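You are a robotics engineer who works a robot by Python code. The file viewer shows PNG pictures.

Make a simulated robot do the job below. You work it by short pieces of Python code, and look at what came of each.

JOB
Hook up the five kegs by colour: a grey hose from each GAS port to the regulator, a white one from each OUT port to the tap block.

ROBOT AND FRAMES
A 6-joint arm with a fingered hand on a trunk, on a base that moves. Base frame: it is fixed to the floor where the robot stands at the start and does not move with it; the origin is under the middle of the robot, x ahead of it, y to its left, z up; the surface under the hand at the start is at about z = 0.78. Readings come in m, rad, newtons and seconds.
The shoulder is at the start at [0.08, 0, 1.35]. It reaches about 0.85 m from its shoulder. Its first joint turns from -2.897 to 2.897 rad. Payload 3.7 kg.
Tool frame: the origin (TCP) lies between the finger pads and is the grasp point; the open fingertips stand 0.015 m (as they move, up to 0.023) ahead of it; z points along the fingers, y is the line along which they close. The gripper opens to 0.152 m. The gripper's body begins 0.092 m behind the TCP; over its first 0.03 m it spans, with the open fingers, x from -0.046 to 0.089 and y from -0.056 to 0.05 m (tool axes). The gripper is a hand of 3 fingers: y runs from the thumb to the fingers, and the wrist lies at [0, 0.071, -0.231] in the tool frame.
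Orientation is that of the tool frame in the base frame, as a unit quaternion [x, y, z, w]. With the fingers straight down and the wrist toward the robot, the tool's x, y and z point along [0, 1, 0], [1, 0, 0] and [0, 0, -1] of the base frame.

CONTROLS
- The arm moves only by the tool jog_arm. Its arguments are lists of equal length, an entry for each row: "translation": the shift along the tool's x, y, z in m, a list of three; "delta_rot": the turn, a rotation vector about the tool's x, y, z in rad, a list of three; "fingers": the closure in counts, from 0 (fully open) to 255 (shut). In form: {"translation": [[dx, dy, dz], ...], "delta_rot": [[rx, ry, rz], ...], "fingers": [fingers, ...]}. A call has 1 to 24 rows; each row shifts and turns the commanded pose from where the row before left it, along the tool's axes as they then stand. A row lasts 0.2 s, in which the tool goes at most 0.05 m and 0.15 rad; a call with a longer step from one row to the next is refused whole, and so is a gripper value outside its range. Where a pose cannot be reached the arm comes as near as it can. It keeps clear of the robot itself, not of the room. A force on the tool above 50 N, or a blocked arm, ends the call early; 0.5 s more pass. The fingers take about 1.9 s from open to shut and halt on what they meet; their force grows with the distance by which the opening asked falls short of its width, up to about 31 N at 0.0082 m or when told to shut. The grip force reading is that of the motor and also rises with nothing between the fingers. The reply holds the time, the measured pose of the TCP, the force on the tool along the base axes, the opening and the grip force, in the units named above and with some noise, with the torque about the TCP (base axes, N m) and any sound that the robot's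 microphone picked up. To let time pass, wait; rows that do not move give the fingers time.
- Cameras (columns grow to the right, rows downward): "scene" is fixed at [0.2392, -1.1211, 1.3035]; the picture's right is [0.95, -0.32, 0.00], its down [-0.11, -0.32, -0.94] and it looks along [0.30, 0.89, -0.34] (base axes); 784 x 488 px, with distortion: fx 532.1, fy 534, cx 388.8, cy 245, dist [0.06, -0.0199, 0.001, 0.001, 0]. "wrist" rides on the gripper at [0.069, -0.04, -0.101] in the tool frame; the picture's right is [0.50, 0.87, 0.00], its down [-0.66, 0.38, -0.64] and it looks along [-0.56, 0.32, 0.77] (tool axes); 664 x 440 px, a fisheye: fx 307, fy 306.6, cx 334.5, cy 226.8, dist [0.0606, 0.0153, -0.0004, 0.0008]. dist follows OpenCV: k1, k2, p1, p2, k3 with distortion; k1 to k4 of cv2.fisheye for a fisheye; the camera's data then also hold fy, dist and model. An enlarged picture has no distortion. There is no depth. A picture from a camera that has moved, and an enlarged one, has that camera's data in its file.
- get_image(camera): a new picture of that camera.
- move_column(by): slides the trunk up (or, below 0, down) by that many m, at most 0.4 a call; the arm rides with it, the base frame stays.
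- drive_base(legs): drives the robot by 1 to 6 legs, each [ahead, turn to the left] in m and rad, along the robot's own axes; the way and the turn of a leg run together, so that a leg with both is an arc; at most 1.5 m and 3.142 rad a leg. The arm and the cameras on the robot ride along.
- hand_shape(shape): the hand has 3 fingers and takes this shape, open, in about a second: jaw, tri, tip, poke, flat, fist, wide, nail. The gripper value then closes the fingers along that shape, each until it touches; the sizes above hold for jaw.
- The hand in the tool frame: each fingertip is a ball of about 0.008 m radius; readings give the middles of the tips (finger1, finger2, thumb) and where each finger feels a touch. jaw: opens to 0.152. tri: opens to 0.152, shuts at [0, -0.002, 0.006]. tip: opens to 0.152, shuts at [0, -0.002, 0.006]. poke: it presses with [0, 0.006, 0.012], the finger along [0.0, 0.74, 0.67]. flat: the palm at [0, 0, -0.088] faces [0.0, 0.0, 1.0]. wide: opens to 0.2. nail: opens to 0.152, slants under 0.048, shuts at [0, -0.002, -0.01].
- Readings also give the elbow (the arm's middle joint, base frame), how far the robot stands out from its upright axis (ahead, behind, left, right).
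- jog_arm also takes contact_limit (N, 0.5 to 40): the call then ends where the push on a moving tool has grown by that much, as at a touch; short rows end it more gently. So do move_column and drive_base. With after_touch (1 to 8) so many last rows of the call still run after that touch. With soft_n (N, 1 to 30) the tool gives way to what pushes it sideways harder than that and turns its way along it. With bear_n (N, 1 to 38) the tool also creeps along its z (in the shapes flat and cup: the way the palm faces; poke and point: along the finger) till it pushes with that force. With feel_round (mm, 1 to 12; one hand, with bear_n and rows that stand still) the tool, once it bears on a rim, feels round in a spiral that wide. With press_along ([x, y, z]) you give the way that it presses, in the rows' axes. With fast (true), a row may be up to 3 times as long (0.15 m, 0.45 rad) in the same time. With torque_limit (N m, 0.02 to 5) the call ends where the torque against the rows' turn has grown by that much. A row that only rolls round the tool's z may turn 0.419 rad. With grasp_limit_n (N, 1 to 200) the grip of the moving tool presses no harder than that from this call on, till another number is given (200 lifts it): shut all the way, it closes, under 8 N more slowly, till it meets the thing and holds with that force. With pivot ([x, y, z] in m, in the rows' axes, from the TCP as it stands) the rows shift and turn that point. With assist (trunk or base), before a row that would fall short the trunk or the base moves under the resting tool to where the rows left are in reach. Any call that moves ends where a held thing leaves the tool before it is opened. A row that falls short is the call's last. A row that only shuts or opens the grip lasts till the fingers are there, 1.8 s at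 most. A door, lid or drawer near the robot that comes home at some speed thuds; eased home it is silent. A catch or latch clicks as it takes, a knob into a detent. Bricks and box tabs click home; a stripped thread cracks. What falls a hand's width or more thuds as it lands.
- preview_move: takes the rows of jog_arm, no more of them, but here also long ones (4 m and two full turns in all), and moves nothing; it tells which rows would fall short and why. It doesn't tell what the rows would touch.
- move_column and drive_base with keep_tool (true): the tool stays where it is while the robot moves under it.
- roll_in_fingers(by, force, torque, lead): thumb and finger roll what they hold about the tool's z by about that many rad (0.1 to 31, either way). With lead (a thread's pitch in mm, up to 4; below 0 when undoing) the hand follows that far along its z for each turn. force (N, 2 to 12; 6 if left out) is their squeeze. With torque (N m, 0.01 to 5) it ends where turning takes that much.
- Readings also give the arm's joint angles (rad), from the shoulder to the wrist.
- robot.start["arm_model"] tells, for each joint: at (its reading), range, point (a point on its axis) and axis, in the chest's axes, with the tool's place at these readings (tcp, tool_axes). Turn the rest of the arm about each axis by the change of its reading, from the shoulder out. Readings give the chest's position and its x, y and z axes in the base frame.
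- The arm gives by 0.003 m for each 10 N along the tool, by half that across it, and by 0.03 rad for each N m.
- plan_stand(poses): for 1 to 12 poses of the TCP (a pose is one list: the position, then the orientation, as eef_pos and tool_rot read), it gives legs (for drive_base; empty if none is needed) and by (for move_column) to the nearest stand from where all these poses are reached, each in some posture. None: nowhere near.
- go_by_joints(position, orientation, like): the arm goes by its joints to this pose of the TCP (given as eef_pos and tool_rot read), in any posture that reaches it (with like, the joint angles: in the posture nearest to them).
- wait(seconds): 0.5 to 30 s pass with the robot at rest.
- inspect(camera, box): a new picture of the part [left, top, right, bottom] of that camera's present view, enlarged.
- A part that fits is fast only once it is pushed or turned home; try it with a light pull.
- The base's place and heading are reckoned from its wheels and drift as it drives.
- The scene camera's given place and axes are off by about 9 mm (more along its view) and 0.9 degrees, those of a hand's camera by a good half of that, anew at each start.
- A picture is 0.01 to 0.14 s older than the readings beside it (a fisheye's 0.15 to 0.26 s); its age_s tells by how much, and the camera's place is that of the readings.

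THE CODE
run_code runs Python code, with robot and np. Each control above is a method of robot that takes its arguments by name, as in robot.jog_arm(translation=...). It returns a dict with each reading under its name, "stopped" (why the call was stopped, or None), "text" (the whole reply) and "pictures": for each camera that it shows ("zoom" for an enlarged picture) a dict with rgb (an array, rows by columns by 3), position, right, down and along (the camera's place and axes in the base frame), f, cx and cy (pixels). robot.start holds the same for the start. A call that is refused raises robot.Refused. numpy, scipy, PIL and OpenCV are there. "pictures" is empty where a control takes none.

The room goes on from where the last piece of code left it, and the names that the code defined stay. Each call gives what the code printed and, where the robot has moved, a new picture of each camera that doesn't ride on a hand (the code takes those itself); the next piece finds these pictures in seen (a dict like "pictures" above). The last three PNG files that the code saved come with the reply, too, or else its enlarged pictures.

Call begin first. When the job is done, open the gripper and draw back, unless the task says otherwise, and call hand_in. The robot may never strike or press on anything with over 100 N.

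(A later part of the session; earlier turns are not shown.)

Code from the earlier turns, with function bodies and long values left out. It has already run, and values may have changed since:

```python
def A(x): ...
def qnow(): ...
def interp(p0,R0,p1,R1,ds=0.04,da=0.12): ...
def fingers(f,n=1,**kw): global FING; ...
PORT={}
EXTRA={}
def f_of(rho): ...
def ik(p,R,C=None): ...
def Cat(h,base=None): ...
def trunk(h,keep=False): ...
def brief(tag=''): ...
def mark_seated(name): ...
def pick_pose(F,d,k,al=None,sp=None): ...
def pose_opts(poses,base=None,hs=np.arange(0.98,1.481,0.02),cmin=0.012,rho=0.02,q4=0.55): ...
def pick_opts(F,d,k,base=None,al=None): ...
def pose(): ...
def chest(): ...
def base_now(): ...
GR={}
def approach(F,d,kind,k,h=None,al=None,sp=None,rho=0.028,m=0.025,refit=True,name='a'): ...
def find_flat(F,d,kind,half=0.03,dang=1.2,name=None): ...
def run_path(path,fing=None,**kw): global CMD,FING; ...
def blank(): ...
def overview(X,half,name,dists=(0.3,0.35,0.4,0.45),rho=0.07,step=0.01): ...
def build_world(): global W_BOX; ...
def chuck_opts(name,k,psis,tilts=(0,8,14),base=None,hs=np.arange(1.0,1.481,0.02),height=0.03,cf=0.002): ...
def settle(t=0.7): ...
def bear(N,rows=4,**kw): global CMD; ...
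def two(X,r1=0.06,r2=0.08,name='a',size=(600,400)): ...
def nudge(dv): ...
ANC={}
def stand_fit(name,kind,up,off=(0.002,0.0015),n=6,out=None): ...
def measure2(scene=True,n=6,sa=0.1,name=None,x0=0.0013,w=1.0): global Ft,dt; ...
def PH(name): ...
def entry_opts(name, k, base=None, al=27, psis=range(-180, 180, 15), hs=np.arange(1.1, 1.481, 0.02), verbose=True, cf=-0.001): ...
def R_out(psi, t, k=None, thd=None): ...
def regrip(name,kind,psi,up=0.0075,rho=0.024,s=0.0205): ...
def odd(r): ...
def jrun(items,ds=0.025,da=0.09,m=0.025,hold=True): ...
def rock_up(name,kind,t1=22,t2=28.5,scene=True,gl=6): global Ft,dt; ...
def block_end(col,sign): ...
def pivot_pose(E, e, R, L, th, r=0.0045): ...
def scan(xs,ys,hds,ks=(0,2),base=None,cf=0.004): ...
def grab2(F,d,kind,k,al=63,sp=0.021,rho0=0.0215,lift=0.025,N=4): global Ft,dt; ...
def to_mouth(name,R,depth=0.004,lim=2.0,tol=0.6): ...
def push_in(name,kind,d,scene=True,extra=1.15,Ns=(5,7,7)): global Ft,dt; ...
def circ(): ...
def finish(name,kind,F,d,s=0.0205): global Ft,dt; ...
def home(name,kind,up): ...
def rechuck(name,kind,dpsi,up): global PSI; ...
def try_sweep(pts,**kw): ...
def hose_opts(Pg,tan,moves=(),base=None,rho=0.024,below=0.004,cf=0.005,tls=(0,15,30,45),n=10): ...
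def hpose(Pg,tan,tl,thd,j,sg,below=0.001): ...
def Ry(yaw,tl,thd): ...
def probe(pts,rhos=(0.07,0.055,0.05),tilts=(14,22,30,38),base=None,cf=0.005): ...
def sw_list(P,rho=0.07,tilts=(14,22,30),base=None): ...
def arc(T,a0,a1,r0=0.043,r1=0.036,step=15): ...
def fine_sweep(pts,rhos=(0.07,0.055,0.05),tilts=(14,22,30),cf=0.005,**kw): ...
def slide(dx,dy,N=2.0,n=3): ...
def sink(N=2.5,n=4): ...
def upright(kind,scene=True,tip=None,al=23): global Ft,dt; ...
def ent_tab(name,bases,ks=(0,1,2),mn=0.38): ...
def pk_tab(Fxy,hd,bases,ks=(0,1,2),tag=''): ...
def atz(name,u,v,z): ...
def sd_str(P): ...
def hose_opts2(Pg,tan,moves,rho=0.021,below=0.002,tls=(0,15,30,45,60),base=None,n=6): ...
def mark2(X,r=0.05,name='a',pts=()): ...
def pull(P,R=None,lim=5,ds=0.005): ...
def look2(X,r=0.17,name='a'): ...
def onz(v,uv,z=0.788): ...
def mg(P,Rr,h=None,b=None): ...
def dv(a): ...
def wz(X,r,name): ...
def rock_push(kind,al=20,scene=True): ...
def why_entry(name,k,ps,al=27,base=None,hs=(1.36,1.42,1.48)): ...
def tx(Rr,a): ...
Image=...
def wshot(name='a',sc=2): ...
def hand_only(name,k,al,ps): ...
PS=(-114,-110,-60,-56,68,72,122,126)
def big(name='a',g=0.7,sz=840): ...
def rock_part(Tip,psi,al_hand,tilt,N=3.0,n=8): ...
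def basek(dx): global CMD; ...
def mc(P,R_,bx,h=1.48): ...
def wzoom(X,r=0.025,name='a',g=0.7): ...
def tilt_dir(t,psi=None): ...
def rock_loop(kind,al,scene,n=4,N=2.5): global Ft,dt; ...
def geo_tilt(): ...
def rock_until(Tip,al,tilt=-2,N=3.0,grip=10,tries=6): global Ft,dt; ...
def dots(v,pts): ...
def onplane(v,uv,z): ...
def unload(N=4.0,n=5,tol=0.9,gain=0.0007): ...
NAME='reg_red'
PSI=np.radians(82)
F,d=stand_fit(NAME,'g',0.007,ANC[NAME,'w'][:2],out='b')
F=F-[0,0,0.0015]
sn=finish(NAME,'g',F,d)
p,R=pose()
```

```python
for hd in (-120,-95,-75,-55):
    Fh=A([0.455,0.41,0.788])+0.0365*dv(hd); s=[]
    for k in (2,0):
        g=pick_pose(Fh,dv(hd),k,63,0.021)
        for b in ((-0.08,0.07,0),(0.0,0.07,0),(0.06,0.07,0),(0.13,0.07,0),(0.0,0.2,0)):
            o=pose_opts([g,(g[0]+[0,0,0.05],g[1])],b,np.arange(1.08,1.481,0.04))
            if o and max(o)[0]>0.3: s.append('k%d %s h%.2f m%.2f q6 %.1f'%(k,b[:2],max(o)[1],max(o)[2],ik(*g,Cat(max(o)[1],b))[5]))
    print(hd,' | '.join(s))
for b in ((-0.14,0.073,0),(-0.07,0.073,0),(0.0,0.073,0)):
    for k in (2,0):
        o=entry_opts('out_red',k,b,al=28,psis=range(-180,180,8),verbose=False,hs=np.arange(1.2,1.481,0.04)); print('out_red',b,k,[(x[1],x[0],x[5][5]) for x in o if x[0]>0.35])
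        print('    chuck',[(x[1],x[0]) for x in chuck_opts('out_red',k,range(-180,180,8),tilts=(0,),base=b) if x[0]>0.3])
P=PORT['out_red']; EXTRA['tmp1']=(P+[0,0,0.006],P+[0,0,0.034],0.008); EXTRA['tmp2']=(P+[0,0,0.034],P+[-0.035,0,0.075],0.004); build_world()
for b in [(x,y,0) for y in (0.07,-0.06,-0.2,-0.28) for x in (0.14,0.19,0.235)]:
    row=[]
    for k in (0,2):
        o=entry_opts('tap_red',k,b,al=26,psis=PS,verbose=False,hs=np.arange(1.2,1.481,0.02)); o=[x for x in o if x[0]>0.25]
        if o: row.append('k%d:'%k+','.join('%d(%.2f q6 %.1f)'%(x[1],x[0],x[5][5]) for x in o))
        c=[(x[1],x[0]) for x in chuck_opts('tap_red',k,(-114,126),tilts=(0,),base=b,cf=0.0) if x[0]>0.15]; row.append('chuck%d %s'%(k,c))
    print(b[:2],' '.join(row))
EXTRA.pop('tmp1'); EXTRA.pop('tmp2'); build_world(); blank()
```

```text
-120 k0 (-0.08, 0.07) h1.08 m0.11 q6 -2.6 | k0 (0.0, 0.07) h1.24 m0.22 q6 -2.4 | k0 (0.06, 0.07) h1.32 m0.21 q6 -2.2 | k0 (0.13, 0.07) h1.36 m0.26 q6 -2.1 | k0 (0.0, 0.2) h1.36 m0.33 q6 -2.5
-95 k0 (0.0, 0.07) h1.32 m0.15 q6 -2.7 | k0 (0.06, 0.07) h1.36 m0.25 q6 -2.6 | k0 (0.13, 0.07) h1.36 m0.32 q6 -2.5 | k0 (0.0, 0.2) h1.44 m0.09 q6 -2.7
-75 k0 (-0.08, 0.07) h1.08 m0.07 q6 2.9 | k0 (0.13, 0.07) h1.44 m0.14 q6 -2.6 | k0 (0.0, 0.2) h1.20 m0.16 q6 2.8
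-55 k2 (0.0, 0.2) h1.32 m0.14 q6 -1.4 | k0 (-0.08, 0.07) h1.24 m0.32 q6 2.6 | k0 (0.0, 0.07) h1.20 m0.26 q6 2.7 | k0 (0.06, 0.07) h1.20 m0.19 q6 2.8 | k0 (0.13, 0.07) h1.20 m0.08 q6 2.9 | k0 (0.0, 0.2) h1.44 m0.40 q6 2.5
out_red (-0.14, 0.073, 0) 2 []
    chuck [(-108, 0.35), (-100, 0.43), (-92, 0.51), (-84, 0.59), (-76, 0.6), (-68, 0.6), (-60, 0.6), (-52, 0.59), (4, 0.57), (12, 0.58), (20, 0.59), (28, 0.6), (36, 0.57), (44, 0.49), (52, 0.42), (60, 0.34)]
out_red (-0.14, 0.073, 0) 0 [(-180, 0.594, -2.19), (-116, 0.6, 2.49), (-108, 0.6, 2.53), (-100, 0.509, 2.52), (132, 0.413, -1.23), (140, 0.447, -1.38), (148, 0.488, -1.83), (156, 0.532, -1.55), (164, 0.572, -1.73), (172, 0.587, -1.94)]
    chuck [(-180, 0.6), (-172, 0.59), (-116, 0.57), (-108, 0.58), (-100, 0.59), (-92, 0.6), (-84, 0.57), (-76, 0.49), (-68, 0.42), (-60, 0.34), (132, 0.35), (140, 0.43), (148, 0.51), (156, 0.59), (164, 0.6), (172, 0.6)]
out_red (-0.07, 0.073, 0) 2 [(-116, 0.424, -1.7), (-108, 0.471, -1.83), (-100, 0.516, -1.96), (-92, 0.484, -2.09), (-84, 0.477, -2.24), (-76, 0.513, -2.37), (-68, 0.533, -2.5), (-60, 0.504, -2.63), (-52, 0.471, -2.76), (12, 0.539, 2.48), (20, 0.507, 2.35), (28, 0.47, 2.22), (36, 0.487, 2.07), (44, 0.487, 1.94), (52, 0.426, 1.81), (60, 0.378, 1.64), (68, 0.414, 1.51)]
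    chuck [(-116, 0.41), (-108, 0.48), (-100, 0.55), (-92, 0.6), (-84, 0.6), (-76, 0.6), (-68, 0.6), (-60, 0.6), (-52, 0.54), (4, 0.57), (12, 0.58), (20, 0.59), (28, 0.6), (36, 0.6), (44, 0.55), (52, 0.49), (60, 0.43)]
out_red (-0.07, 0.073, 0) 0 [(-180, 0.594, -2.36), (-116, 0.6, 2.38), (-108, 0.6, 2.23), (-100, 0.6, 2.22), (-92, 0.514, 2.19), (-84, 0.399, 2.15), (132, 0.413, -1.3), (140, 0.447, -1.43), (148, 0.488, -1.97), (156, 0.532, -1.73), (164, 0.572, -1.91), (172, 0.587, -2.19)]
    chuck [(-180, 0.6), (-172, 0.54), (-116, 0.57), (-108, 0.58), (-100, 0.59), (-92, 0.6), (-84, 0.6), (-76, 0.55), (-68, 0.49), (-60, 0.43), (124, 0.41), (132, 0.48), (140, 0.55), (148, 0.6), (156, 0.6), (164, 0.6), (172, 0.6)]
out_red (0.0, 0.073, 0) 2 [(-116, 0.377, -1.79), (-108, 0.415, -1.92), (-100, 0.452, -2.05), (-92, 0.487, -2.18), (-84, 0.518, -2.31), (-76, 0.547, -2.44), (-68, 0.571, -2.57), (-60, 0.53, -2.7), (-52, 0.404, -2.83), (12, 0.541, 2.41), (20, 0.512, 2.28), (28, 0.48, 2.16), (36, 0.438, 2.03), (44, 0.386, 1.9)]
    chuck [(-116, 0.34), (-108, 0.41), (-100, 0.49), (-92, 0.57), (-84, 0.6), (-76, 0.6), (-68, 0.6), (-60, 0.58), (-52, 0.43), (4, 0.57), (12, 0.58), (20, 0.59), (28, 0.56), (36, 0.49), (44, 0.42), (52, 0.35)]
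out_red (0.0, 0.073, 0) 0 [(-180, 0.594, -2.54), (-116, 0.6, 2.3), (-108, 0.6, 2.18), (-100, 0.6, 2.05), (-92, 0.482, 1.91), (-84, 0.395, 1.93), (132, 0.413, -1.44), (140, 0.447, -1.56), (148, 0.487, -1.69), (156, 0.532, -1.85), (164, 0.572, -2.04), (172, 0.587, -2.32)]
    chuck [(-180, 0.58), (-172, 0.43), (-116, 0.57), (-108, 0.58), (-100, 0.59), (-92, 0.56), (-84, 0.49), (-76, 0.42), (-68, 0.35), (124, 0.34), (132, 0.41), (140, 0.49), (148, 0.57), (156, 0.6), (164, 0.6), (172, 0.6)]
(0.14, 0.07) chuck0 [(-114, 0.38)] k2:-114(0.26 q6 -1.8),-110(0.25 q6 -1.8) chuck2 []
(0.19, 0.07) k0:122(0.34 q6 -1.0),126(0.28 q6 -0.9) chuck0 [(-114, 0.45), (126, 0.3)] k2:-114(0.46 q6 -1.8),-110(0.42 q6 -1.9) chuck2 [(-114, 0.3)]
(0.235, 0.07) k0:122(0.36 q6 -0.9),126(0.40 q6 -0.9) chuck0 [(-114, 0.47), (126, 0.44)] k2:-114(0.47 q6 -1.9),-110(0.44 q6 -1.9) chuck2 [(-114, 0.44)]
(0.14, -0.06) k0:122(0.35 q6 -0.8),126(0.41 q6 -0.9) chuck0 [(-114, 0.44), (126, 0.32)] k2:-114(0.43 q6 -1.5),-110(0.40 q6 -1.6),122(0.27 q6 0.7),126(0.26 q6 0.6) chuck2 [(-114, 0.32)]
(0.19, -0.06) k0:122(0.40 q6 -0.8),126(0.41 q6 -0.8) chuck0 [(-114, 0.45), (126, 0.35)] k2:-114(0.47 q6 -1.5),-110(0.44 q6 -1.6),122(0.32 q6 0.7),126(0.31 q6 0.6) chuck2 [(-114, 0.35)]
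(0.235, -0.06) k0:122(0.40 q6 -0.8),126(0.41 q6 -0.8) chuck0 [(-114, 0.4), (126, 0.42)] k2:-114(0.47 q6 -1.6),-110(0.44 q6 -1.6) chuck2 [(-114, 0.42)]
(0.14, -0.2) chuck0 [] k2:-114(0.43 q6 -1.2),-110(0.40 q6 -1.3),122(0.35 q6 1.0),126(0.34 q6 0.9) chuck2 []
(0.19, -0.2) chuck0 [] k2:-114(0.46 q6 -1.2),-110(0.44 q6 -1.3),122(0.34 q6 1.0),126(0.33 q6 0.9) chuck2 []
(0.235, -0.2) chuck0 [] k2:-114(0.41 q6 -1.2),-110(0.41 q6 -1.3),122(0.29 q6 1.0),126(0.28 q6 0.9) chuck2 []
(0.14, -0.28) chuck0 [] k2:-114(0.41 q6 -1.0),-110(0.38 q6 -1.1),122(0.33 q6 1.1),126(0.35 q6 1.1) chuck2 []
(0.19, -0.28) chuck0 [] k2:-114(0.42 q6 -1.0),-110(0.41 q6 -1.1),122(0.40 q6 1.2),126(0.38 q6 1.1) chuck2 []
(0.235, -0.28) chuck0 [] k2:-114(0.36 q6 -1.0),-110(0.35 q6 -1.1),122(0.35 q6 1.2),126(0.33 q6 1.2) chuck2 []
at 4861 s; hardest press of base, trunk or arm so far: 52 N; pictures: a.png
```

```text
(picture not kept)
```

```python
b=overview((0.45,0.43),0.10,'a',dists=(0.24,0.28,0.32),step=0.01); print(base_now())
```

```text
[ 0.0625  0.0693 -0.0124]
at 4864 s; hardest press of base, trunk or arm so far: 52 N; pictures: scene, a.png
```

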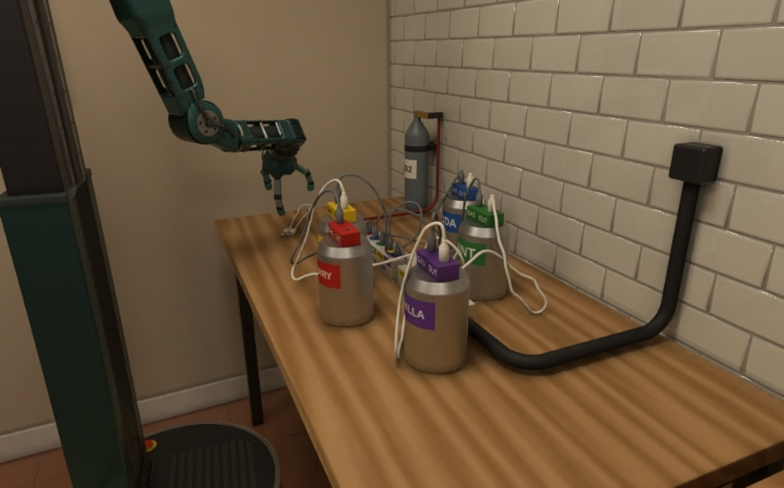

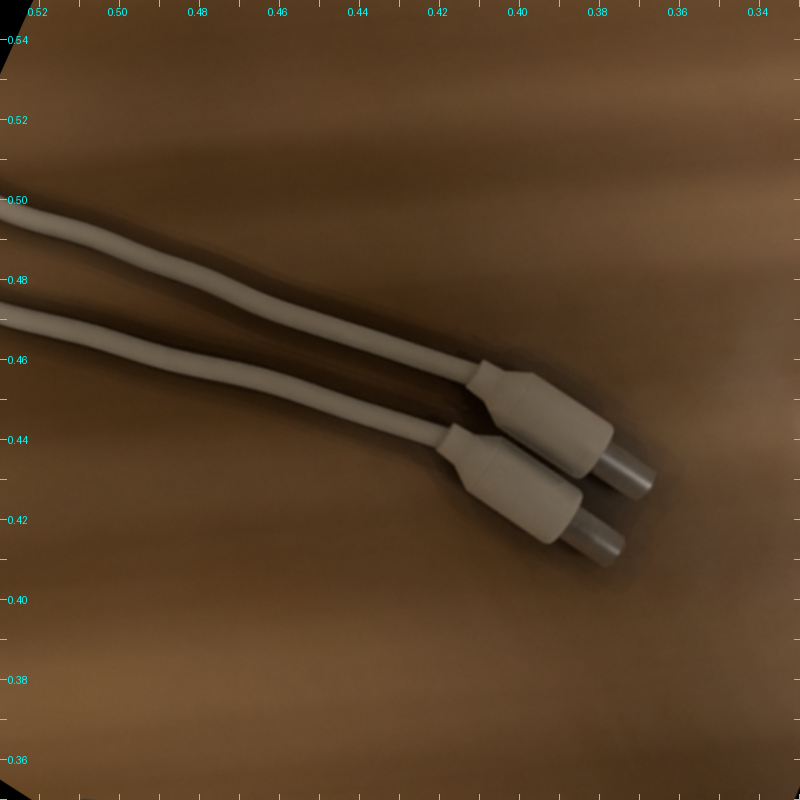

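```python
pts=[(0.4765,0.50),(0.464,0.462),(0.451,0.428),(0.438,0.408),(0.42,0.412),(0.392,0.428)]
fine_sweep(pts)
b=overview((0.42,0.41),0.10,'a',dists=(0.24,0.28,0.32),step=0.01)
```

```text
sweep 0.51 1.36 2 90 14
in F [-0.5, 0.1, 0.6] open 0.1219 grip 0.1 rho [70.1 70.3 70.1] tz [5.7 5.6 6.1] h [37.1 38.  11.7] touch []
swept F [0.3, -0.6, 0.0] open 0.1219 grip 0.1 rho [70.1 70.3 71.3] tz [5.7 5.6 5.8] h [36.3 36.6 10.4] touch []
at 4883 s; hardest press of base, trunk or arm so far: 52 N; pictures: scene, a.png
```

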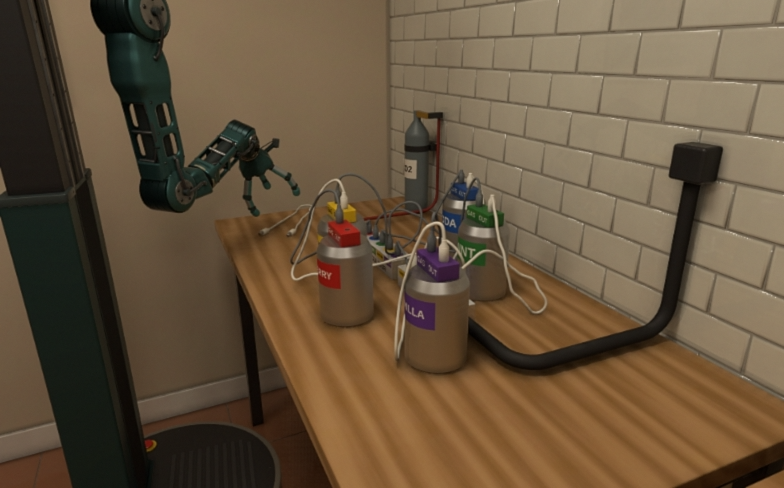

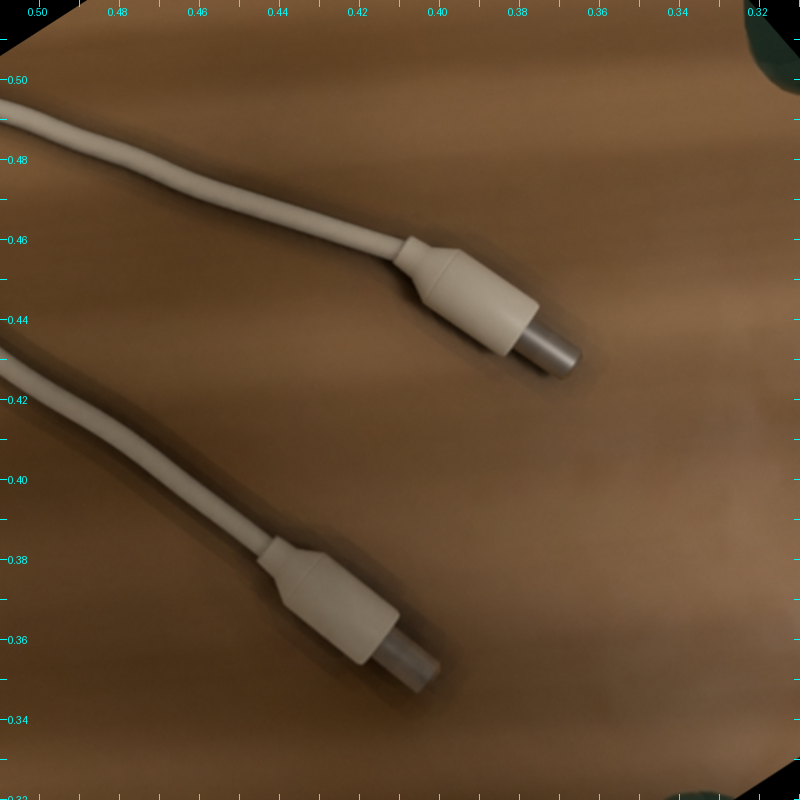

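```python
F,d=find_flat(A([0.4375,0.379,0.788]),dv(-124),'w',0.012,0.3)
print(pick_opts(F,d,0,al=63))
F,d=approach(F,d,'w',0,al=63,sp=0.021,name='a',m=0.02); print(F,d,qnow().round(2))
```

```text
found 0.77 [0.4372 0.3795 0.788 ] [-0.5657 -0.8246  0.    ] [(176, 187, 207)]
[(0.346, 1.24, 0.05, 0.073), (0.398, 1.26, 0.1, 0.073), (0.455, 1.28, 0.15, 0.073), (0.515, 1.3, 0.21, 0.073), (0.405, 1.32, 0.1, 0.073)]
trunk 1.3 [(0.515, 1.3, 0.21, 0.073)]
plug [0.437  0.3811 0.788 ] [-0.5691 -0.8223  0.    ] [(129, 129, 196)] moved [-0.0002  0.0017  0.    ]
[0.437  0.3811 0.788 ] [-0.5691 -0.8223  0.    ] [-0.96  0.68  1.03 -0.6  -1.74 -2.35]
at 4897 s; hardest press of base, trunk or arm so far: 52 N; pictures: scene, a.png
```

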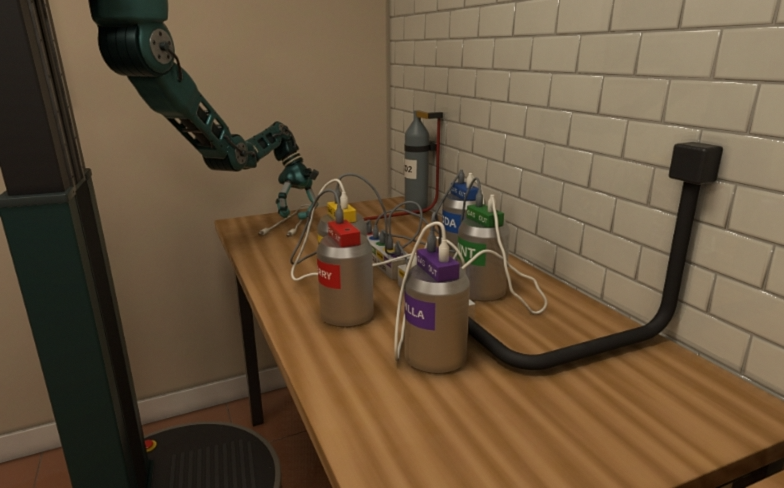

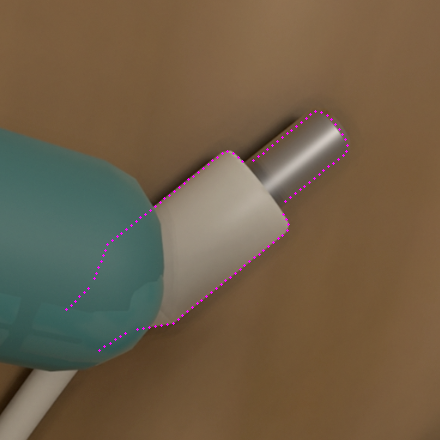

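```python
ok=grab2(F,d,'w',0); print(ok)
if ok: VS=measure2(scene=True,sa=0.05,name='a')
GR['k']=0
for bx in (0.06,-0.05,-0.14):
  for P in ((0.44,0.36,1.0),(0.46,0.3,1.15),(0.5,0.24,1.3),(0.5,0.2,1.40),(0.46,0.05,1.27),(0.45,-0.1,1.17)):
    print(bx,P,[(ps,t,mg(P,R_out(ps,t,0,15),1.48,(bx,0.07,-0.012))) for ps,t in ((-130,0),(-140,20),(-150,35),(-160,40),(-175,35))])
```

```text
STOP: stopped in row 18: the force on the tool changed by as much as was asked; the commanded po
down F [-0.35, 0.47, 2.28] open 0.0267 grip 0.0 rho [22.  21.2 21.5] tz [ -9.8 -10.   -9.3] h [25.3 10.9  9.9] touch [None, [-23, 8, -2], [-5, -25, -4]]
bear F [-0.61, -0.06, 2.9] open 0.0278 grip 0.1 rho [22.  21.9 21.5] tz [ -9.8 -10.1 -10. ] h [25.3 10.7 10.6] touch [None, [-24, 8, -3], [-5, -25, -3]]
   off along -1.4 lat -0.3 z -0.1
near F [0.07, -0.52, 2.65] open 0.021 grip 0.7 rho [18.4 17.7 18.3] tz [-10.3 -11.3 -10.8] h [22.4 11.  10. ] touch [[11, 7, -6], [-39, 18, -8], [-5, -20, -4]]
shut F [-0.38, 0.04, 3.19] open 0.0186 grip 6.7 rho [15.6 15.2 15.7] tz [-11.7 -11.  -11.2] h [20.8  9.6  9.6] touch [[9, 6, -7], [-11, 2, -11], [-3, -11, -10]]
lift F [-0.22, 0.01, -0.2] open 0.0161 grip 7.4 rho [15.6 15.2 15.8] tz [-10.  -11.  -10.6] h [43.4 33.7 33.2] touch [[8, 5, -3], [-10, 2, -8], [-3, -10, -10]]
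True
  fit 168 tip [17.   9.2  8.2] [0.7258 0.4012 0.5588] [(120, 120, 194), (50, 83, 126)] [[-1.0, -0.4]]
  fit 166 tip [17.   9.2  8.2] [0.7257 0.4014 0.5588] [(117, 119, 193), (51, 82, 126)] [[-1.0, -0.4]]
alpha 56.0 side -0.9  sp 17.6  axis offset from pinch (u,v,z) mm [-0.3  0.3  0.5]
0.06 (0.44, 0.36, 1.0) [(-130, 0, (0.35, -2.2)), (-140, 20, (0.2, -1.8)), (-150, 35, (0.13, -1.4)), (-160, 40, (0.13, -1.1)), (-175, 35, (0.17, -1.1))]
0.06 (0.46, 0.3, 1.15) [(-130, 0, (-0.06, -2.6)), (-140, 20, (0.16, -2.3)), (-150, 35, (0.19, -2.0)), (-160, 40, (0.17, -1.8)), (-175, 35, (0.01, -1.7))]
0.06 (0.5, 0.24, 1.3) [(-130, 0, (-0.4, -3.0)), (-140, 20, (-0.18, -2.9)), (-150, 35, (-0.06, -2.6)), (-160, 40, (-0.06, -2.5)), (-175, 35, (-0.12, -2.4))]
0.06 (0.5, 0.2, 1.4) [(-130, 0, (-0.6, 3.0)), (-140, 20, (-0.42, 3.1)), (-150, 35, (-0.23, -3.1)), (-160, 40, (-0.16, -2.9)), (-175, 35, (-0.24, -2.8))]
0.06 (0.46, 0.05, 1.27) [(-130, 0, (-0.59, 3.1)), (-140, 20, (-0.41, -2.9)), (-150, 35, (-0.45, -2.7)), (-160, 40, (-0.46, -2.6)), (-175, 35, (-0.4, -2.6))]
0.06 (0.45, -0.1, 1.17) [(-130, 0, (-0.12, 3.0)), (-140, 20, (-0.19, 3.1)), (-150, 35, (-0.12, -3.1)), (-160, 40, (-0.04, -2.9)), (-175, 35, (-0.08, -2.6))]
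-0.05 (0.44, 0.36, 1.0) [(-130, 0, (0.57, -2.3)), (-140, 20, (0.42, -1.9)), (-150, 35, (0.32, -1.4)), (-160, 40, (0.31, -1.2)), (-175, 35, (0.38, -1.1))]
-0.05 (0.46, 0.3, 1.15) [(-130, 0, (0.16, -2.6)), (-140, 20, (0.36, -2.4)), (-150, 35, (0.41, -2.0)), (-160, 40, (0.38, -1.8)), (-175, 35, (0.22, -1.7))]
-0.05 (0.5, 0.24, 1.3) [(-130, 0, (-0.11, -2.9)), (-140, 20, (0.06, -2.7)), (-150, 35, (0.23, -2.5)), (-160, 40, (0.23, -2.3)), (-175, 35, (0.03, -2.2))]
-0.05 (0.5, 0.2, 1.4) [(-130, 0, (-0.28, -3.0)), (-140, 20, (-0.16, -2.9)), (-150, 35, (-0.02, -2.7)), (-160, 40, (0.01, -2.6)), (-175, 35, (-0.13, -2.4))]
-0.05 (0.46, 0.05, 1.27) [(-130, 0, (-0.24, -3.1)), (-140, 20, (-0.04, -2.9)), (-150, 35, (-0.04, -2.7)), (-160, 40, (-0.06, -2.5)), (-175, 35, (-0.0, -2.4))]
-0.05 (0.45, -0.1, 1.17) [(-130, 0, (-0.05, 3.0)), (-140, 20, (-0.15, -3.1)), (-150, 35, (0.02, -2.9)), (-160, 40, (0.21, -2.7)), (-175, 35, (0.22, -2.5))]
-0.14 (0.44, 0.36, 1.0) [(-130, 0, (0.43, -2.2)), (-140, 20, (0.67, -1.9)), (-150, 35, (0.55, -1.4)), (-160, 40, (0.54, -1.2)), (-175, 35, (0.62, -1.1))]
-0.14 (0.46, 0.3, 1.15) [(-130, 0, (0.35, -2.6)), (-140, 20, (0.54, -2.3)), (-150, 35, (0.64, -2.0)), (-160, 40, (0.61, -1.8)), (-175, 35, (0.39, -1.6))]
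-0.14 (0.5, 0.24, 1.3) [(-130, 0, (0.16, -2.8)), (-140, 20, (0.29, -2.6)), (-150, 35, (0.42, -2.4)), (-160, 40, (0.42, -2.2)), (-175, 35, (0.21, -2.0))]
-0.14 (0.5, 0.2, 1.4) [(-130, 0, (0.04, -2.9)), (-140, 20, (0.11, -2.7)), (-150, 35, (0.22, -2.5)), (-160, 40, (0.22, -2.4)), (-175, 35, (0.06, -2.2))]
-0.14 (0.46, 0.05, 1.27) [(-130, 0, (-0.11, -3.1)), (-140, 20, (0.1, -2.8)), (-150, 35, (0.31, -2.6)), (-160, 40, (0.28, -2.4)), (-175, 35, (0.21, -2.3))]
-0.14 (0.45, -0.1, 1.17) [(-130, 0, (-0.08, 3.0)), (-140, 20, (-0.12, -3.1)), (-150, 35, (0.08, -2.9)), (-160, 40, (0.3, -2.6)), (-175, 35, (0.54, -2.4))]
at 4913 s; hardest press of base, trunk or arm so far: 52 N; pictures: scene, a.png
```

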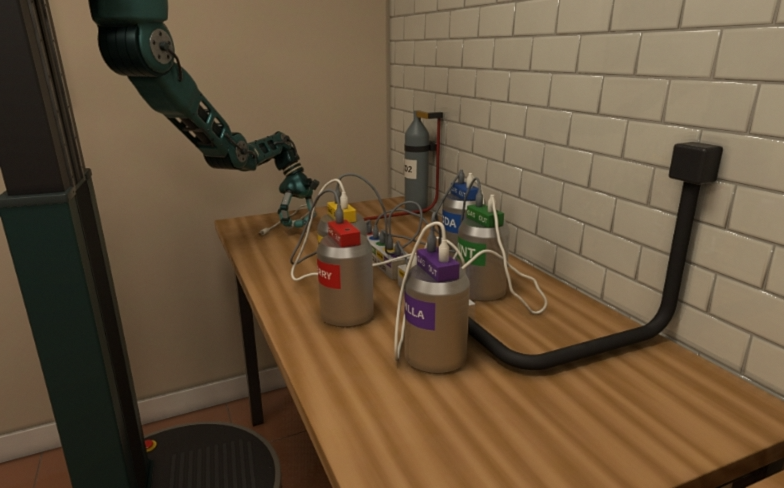

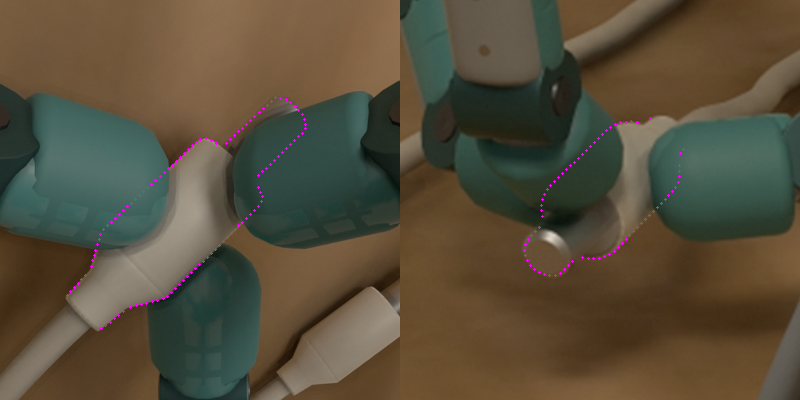

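```python
trunk(1.48); brief()
pull((0.44,0.34,1.02),R_out(-135,5,0,15),lim=3,ds=0.006)
basek(-0.16)
pull((0.42,0.27,1.16),R_out(-145,25,0,15),lim=3,ds=0.006); look2(A([0.44,0.35,0.98]),0.28,'a')
basek(-0.12)
print(mg((0.40,0.21,1.3),R_out(-150,30,0,15)),mg((0.40,0.2,1.40),R_out(-152,35,0,15)))
pull((0.41,0.22,1.30),R_out(-150,30,0,15),lim=3,ds=0.006); look2(A([0.44,0.3,1.05]),0.32,'b')
```

```text
F [-0.7, -0.4, -0.7] open 0.0164 grip 7.8 rho [13.8 15.2 15.8] tz [-11.6 -11.  -10.6] h [221.4 211.1 210.6] touch [[8, 6, -4], [-12, 2, -9], [-3, -9, -10]]
pulled F [0.0, 0.18, -0.33] open 0.0164 grip 7.9 rho [13.8 15.2 15.8] tz [-11.6 -11.  -10.6] h [252.1 252.7 253.6] touch [[8, 7, -4], [-11, 2, -8], [-3, -10, -10]]
[0.4386 0.3392 1.0217]
basek margin 0.29 clear 0.236
None {} [-0.0978  0.0728 -0.0084]
 F [0.49, 0.2, -0.64] open 0.0169 grip 7.7 rho [13.8 15.2 15.8] tz [-11.6 -11.  -10.6] h [252.1 252.7 253.6] touch [[8, 6, -4], [-10, 3, -8], [-3, -10, -10]]
pulled F [-0.29, -0.04, -0.49] open 0.0166 grip 7.8 rho [13.8 15.7 15.8] tz [-11.6 -11.8 -10.6] h [384.6 391.3 394.3] touch [[8, 6, -5], [-10, 2, -8], [-3, -10, -10]]
[0.4199 0.2707 1.1596]
basek margin 0.38 clear 0.26
None {} [-0.2124  0.0754 -0.0094]
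 F [-0.02, 0.03, -0.29] open 0.0166 grip 7.7 rho [13.8 15.7 15.8] tz [-11.6 -11.8 -10.6] h [383.6 390.3 393.3] touch [[8, 6, -4], [-10, 2, -8], [-3, -10, -10]]
(0.27, -2.5) (0.13, -2.6)
pulled F [0.1, -0.35, -0.86] open 0.0167 grip 7.9 rho [13.8 15.6 15.8] tz [-11.6 -11.1 -10.6] h [523.7 532.3 535.1] touch [[7, 6, -4], [-11, 2, -9], [-3, -10, -10]]
[0.4092 0.2197 1.3004]
at 4946 s; hardest press of base, trunk or arm so far: 52 N; pictures: scene, a.png, b.png
```

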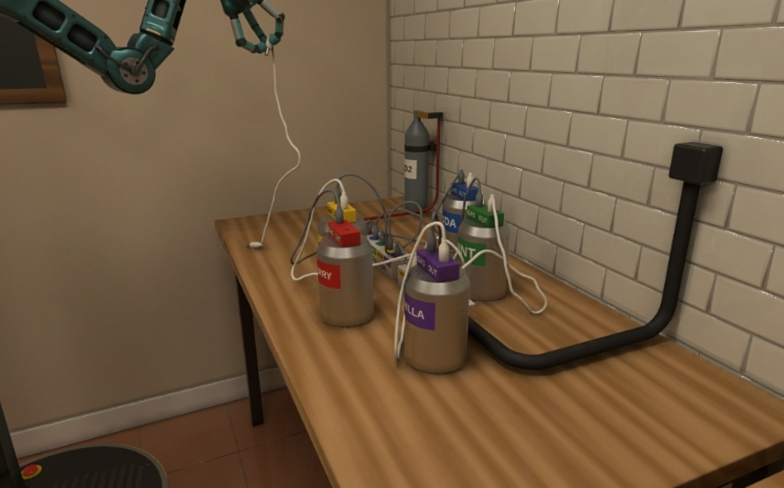

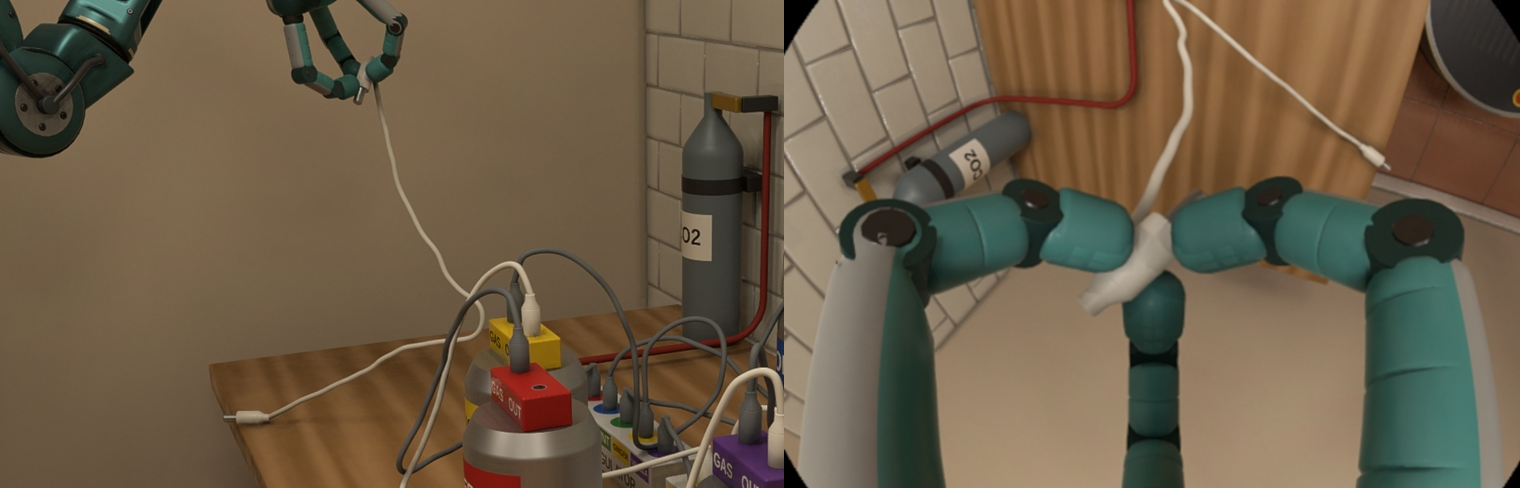

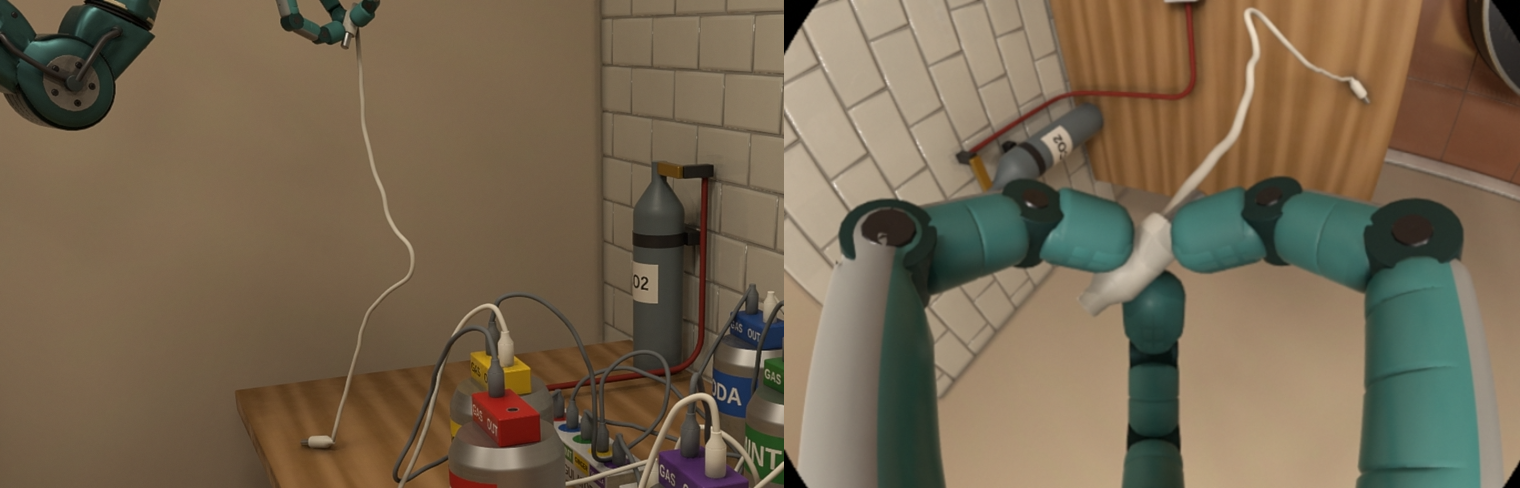

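```python
EXTRA['w5a']=(A([0.582,-0.391,1.01]),A([0.54,-0.395,1.05]),0.004); EXTRA['w5b']=(A([0.54,-0.395,1.05]),A([0.485,-0.39,0.80]),0.004); build_world()
for b in ((-0.14,-0.08,0),(-0.07,-0.08,0),(0.0,-0.08,0)):
    o=entry_opts('out_red',0,b,al=30,psis=list(range(132,200,8)),verbose=False,hs=np.arange(1.2,1.481,0.04)); print('out_red',b,[(x[1],x[0],x[2],x[5][5]) for x in o])
    print('    chuck',[(x[1],x[0]) for x in chuck_opts('out_red',0,range(132,200,8),tilts=(0,),base=b) if x[0]>0.2])
GR['k']=0
for bx in (-0.14,-0.07):
  b=(bx,-0.08,0)
  for P,th in (((0.44,-0.55,1.40),-38),((0.44,-0.45,1.3),-33),((0.44,-0.33,1.2),-25),((0.46,-0.22,1.12),-15)):
    print(bx,P,[(ps,t,mg(P,R_out(ps,t,0,th),1.48,b)) for ps,t in ((180,35),(165,35),(150,35),(165,25))])
for P in ((0.46,-0.56),(0.44,-0.5)):
  for hd in range(-180,30,30):
    s=[]
    for k in (0,2):
        g=pick_pose(A([*P,0.788]),dv(hd),k,63,0.021)
        for b in ((-0.05,-0.08,0),(0.05,-0.08,0),(0.15,-0.08,0),(0.05,-0.25,0)):
            o=pose_opts([g,(g[0]+[0,0,0.05],g[1])],b,np.arange(1.08,1.481,0.04))
            if o and max(o)[0]>0.3: s.append('k%d %s h%.2f q6 %.1f'%(k,b[:2],max(o)[1],ik(*g,Cat(max(o)[1],b))[5]))
    print(P,hd,' | '.join(s))
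blank()
```

```text
out_red (-0.14, -0.08, 0) [(132, 0.331, 1.48, -0.94), (140, 0.432, 1.48, -1.08), (148, 0.477, 1.48, -1.22), (156, 0.525, 1.48, -1.35), (164, 0.564, 1.48, -1.48), (172, 0.578, 1.36, -1.95), (180, 0.588, 1.48, -1.81)]
    chuck [(140, 0.37), (148, 0.48), (156, 0.54), (164, 0.6), (172, 0.6), (180, 0.6), (188, 0.59)]
out_red (-0.07, -0.08, 0) [(132, 0.287, 1.48, -1.12), (140, 0.432, 1.48, -1.23), (148, 0.477, 1.48, -1.33), (156, 0.525, 1.48, -1.45), (164, 0.564, 1.4, -1.8), (172, 0.578, 1.36, -2.03), (180, 0.588, 1.48, -1.9)]
    chuck [(140, 0.33), (148, 0.41), (156, 0.48), (164, 0.54), (172, 0.6), (180, 0.6), (188, 0.59)]
out_red (0.0, -0.08, 0) [(132, 0.224, 1.48, -1.2), (140, 0.378, 1.48, -1.29), (148, 0.456, 1.44, -1.51), (156, 0.516, 1.4, -1.74), (164, 0.501, 1.4, -1.85), (172, 0.472, 1.4, -1.98), (180, 0.452, 1.4, -2.14)]
    chuck [(156, 0.38), (164, 0.45), (172, 0.51), (180, 0.57), (188, 0.59)]
-0.14 (0.44, -0.55, 1.4) [(180, 35, (0.14, -2.8)), (165, 35, (0.4, -2.5)), (150, 35, (0.53, -2.3)), (165, 25, (0.37, -2.6))]
-0.14 (0.44, -0.45, 1.3) [(180, 35, (0.25, -2.7)), (165, 35, (0.51, -2.4)), (150, 35, (0.44, -2.2)), (165, 25, (0.43, -2.5))]
-0.14 (0.44, -0.33, 1.2) [(180, 35, (0.48, -2.5)), (165, 35, (0.58, -2.2)), (150, 35, (0.43, -2.0)), (165, 25, (0.42, -2.3))]
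-0.14 (0.46, -0.22, 1.12) [(180, 35, (0.57, -2.1)), (165, 35, (0.63, -1.9)), (150, 35, (0.45, -1.7)), (165, 25, (0.48, -2.0))]
-0.07 (0.44, -0.55, 1.4) [(180, 35, (0.06, -2.9)), (165, 35, (0.3, -2.6)), (150, 35, (0.38, -2.4)), (165, 25, (0.25, -2.7))]
-0.07 (0.44, -0.45, 1.3) [(180, 35, (0.16, -2.8)), (165, 35, (0.39, -2.5)), (150, 35, (0.32, -2.3)), (165, 25, (0.29, -2.6))]
-0.07 (0.44, -0.33, 1.2) [(180, 35, (0.29, -2.6)), (165, 35, (0.32, -2.3)), (150, 35, (0.35, -2.1)), (165, 25, (0.32, -2.4))]
-0.07 (0.46, -0.22, 1.12) [(180, 35, (0.34, -2.2)), (165, 35, (0.4, -2.0)), (150, 35, (0.39, -1.8)), (165, 25, (0.39, -2.1))]
(0.46, -0.56) -180 k0 (0.05, -0.25) h1.32 q6 -2.7
(0.46, -0.56) -150 k0 (0.05, -0.08) h1.08 q6 2.7 | k0 (0.15, -0.08) h1.32 q6 2.6
(0.46, -0.56) -120 k0 (-0.05, -0.08) h1.12 q6 2.3 | k0 (0.05, -0.08) h1.28 q6 2.1 | k0 (0.15, -0.08) h1.36 q6 1.8 | k0 (0.05, -0.25) h1.44 q6 2.5
(0.46, -0.56) -90 k0 (-0.05, -0.08) h1.20 q6 1.6 | k0 (0.05, -0.08) h1.32 q6 1.4 | k0 (0.15, -0.08) h1.36 q6 1.2 | k0 (0.05, -0.25) h1.44 q6 1.5
(0.46, -0.56) -60 k0 (-0.05, -0.08) h1.20 q6 1.1 | k0 (0.05, -0.08) h1.28 q6 0.9 | k0 (0.15, -0.08) h1.36 q6 0.6 | k0 (0.05, -0.25) h1.44 q6 0.9 | k2 (-0.05, -0.08) h1.28 q6 -2.4 | k2 (0.05, -0.08) h1.36 q6 -2.5 | k2 (0.15, -0.08) h1.36 q6 2.7 | k2 (0.05, -0.25) h1.44 q6 -1.4
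(0.46, -0.56) -30 k0 (0.05, -0.25) h1.44 q6 0.3 | k2 (-0.05, -0.08) h1.28 q6 2.1 | k2 (0.05, -0.08) h1.32 q6 1.9 | k2 (0.15, -0.08) h1.20 q6 2.3 | k2 (0.05, -0.25) h1.48 q6 0.8
(0.46, -0.56) 0 k2 (-0.05, -0.08) h1.16 q6 1.9 | k2 (0.05, -0.08) h1.24 q6 1.7 | k2 (0.15, -0.08) h1.12 q6 2.1 | k2 (0.05, -0.25) h1.12 q6 2.4
(0.44, -0.5) -180 
(0.44, -0.5) -150 
(0.44, -0.5) -120 k0 (-0.05, -0.08) h1.28 q6 2.3 | k0 (0.05, -0.08) h1.36 q6 2.1 | k0 (0.15, -0.08) h1.44 q6 1.8 | k0 (0.05, -0.25) h1.44 q6 2.6
(0.44, -0.5) -90 k0 (-0.05, -0.08) h1.32 q6 1.6 | k0 (0.05, -0.08) h1.40 q6 1.3 | k0 (0.15, -0.08) h1.44 q6 1.1 | k0 (0.05, -0.25) h1.48 q6 1.6 | k2 (-0.05, -0.08) h1.28 q6 -1.7 | k2 (0.05, -0.08) h1.36 q6 -1.6 | k2 (0.15, -0.08) h1.44 q6 -1.3 | k2 (0.05, -0.25) h1.44 q6 -1.2
(0.44, -0.5) -60 k0 (-0.05, -0.08) h1.28 q6 1.1 | k0 (0.05, -0.08) h1.36 q6 0.8 | k0 (0.15, -0.08) h1.44 q6 0.5 | k0 (0.05, -0.25) h1.48 q6 0.9 | k2 (-0.05, -0.08) h1.32 q6 -2.3 | k2 (0.05, -0.08) h1.36 q6 -2.6 | k2 (0.05, -0.25) h1.48 q6 -1.0
(0.44, -0.5) -30 k0 (0.05, -0.25) h1.48 q6 0.3 | k2 (-0.05, -0.08) h1.32 q6 2.2 | k2 (0.05, -0.08) h1.20 q6 2.5 | k2 (0.15, -0.08) h1.44 q6 1.2 | k2 (0.05, -0.25) h1.48 q6 0.8
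(0.44, -0.5) 0 k0 (0.05, -0.25) h1.44 q6 -0.1 | k2 (-0.05, -0.08) h1.28 q6 1.7 | k2 (0.05, -0.08) h1.12 q6 2.2 | k2 (0.15, -0.08) h1.16 q6 2.1 | k2 (0.05, -0.25) h1.16 q6 2.4
at 4946 s; hardest press of base, trunk or arm so far: 52 N; pictures: a.png
```

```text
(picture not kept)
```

```python
import inspect
print(pose()[0], base_now(), chest()[0], qnow())
im=robot.get_image(camera='scene')['pictures']['scene']['rgb']
Image.fromarray(im).resize((1568,976)).save('b.png')
wshot('a',1.5)
print(GR)
```

```text
[0.4092 0.2197 1.3004] [-0.2124  0.0754 -0.0094] [-0.2128  0.0731  1.4766] [-0.398  0.763  1.93  -0.578 -1.651 -2.47 ]
{'F': array([0.437 , 0.3811, 0.788 ]), 'd': array([-0.5691, -0.8223,  0.    ]), 'kind': 'w', 'k': 0, 'al': 63, 'g': (array([0.4423, 0.3888, 0.7867]), array([[-0.028 , -0.9656, -0.2584],
       [-0.919 ,  0.1265, -0.3733],
       [ 0.3932,  0.227 , -0.891 ]])), 'flat': (array([0.0086, 0.0034, 0.0064]), array([0.6953, 0.4067, 0.5925])), 'N': 11}
at 4946 s; hardest press of base, trunk or arm so far: 52 N; pictures: b.png, a.png
```

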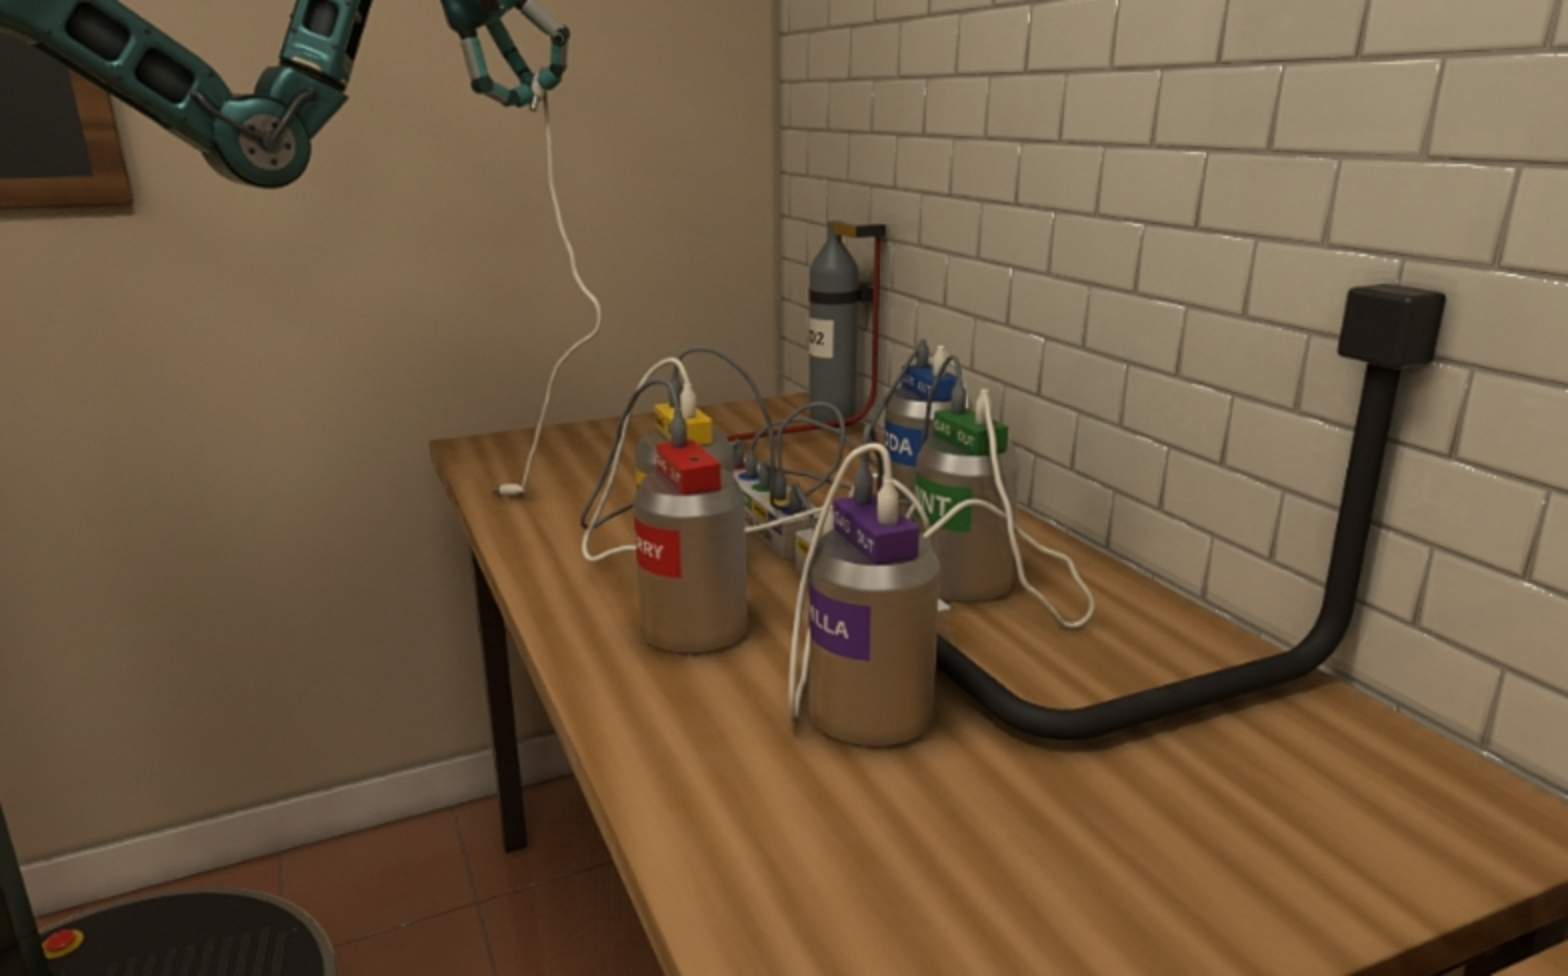

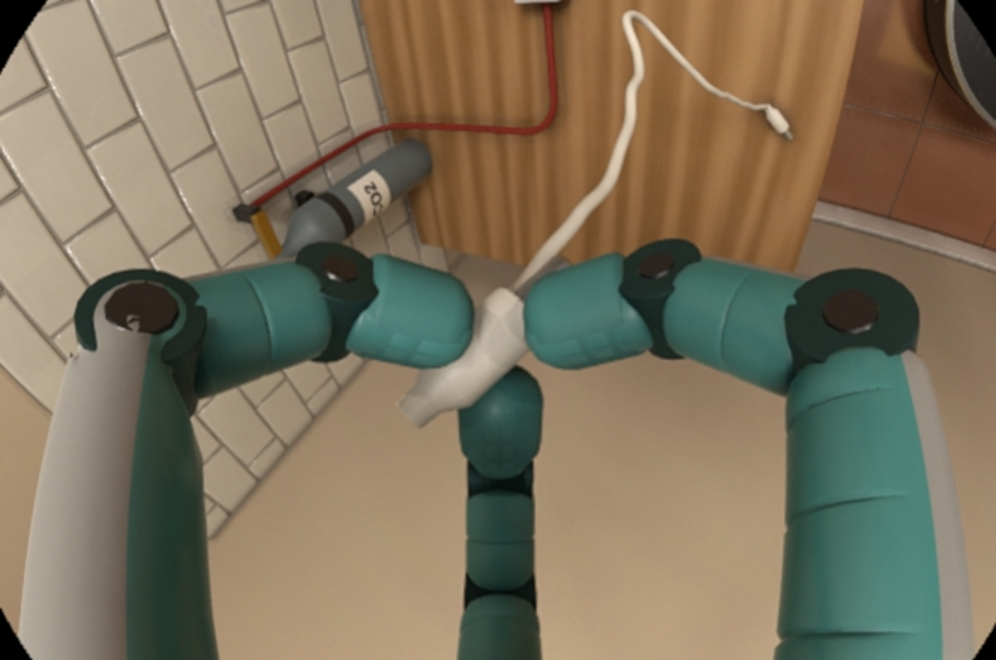

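```python
blank()
b=base_now()
for P,ps,t,thd in [((0.40,0.23,1.35),-150,32,15),((0.38,0.25,1.41),-152,35,15),((0.30,0.22,1.41),-152,35,15),((0.25,0.2,1.41),-152,35,15),((0.25,0.1,1.41),-160,35,5),((0.25,0.0,1.41),-175,35,-10),((0.25,-0.1,1.41),172,35,-20),((0.25,-0.2,1.41),165,35,-30),((0.25,-0.3,1.41),155,35,-40),((0.25,-0.4,1.41),150,35,-45),((0.28,-0.45,1.41),150,35,-45)]:
    print(P,[mg(P,R_out(ps,tt,0,thd),1.48) for tt in (25,30,35,40,45)])
```

```text
(0.4, 0.23, 1.35) [(0.13, -2.6), (0.19, -2.5), (0.25, -2.5), (0.33, -2.5), (0.39, -2.4)]
(0.38, 0.25, 1.41) [(0.01, -2.6), (0.05, -2.6), (0.11, -2.6), (0.18, -2.5), (0.25, -2.5)]
(0.3, 0.22, 1.41) [(-0.21, -2.8), (-0.16, -2.8), (-0.1, -2.8), (-0.03, -2.7), (0.04, -2.7)]
(0.25, 0.2, 1.41) [(-0.33, -3.1), (-0.28, -3.0), (-0.22, -3.0), (-0.16, -2.9), (-0.15, -2.9)]
(0.25, 0.1, 1.41) [(-0.42, 3.1), (-0.38, -3.1), (-0.33, -3.1), (-0.27, -3.1), (-0.25, -3.0)]
(0.25, 0.0, 1.41) [(-0.4, -3.1), (-0.36, -3.1), (-0.31, -3.1), (-0.25, -3.0), (-0.23, -3.0)]
(0.25, -0.1, 1.41) [(-0.35, -3.0), (-0.31, -2.9), (-0.27, -2.9), (-0.21, -2.9), (-0.14, -2.8)]
(0.25, -0.2, 1.41) [(-0.21, -2.8), (-0.17, -2.8), (-0.12, -2.8), (-0.05, -2.7), (0.02, -2.7)]
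(0.25, -0.3, 1.41) [(-0.02, -2.7), (0.03, -2.7), (0.08, -2.6), (0.15, -2.6), (0.22, -2.6)]
(0.25, -0.4, 1.41) [(0.21, -2.6), (0.26, -2.6), (0.31, -2.5), (0.37, -2.5), (0.44, -2.5)]
(0.28, -0.45, 1.41) [(0.42, -2.5), (0.45, -2.5), (0.48, -2.5), (0.51, -2.4), (0.55, -2.4)]
at 4946 s; hardest press of base, trunk or arm so far: 52 N; pictures: a.png
```

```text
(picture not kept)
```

```python
pull((0.405,0.235,1.36),R_out(-151,34,0,15),4)
pull((0.40,0.245,1.43),R_out(-152,40,0,15),4)
look2((0.38,0.27,1.1),0.4,'a')
```

```text
pulled F [0.1, -0.38, -0.46] open 0.0165 grip 8.1 rho [13.8 15.6 15.8] tz [-11.6 -11.1 -10.6] h [583.7 593.6 596.4] touch [[8, 7, -4], [-10, 2, -9], [-3, -10, -10]]
[0.4047 0.2357 1.3616]
pulled F [-0.16, 0.02, -0.65] open 0.0163 grip 7.9 rho [13.8 15.6 15.8] tz [-11.6 -11.1 -10.6] h [650.8 662.6 665.7] touch [[8, 6, -4], [-11, 2, -9], [-3, -10, -10]]
[0.4015 0.2453 1.4307]
at 4953 s; hardest press of base, trunk or arm so far: 52 N; pictures: scene, a.png
```

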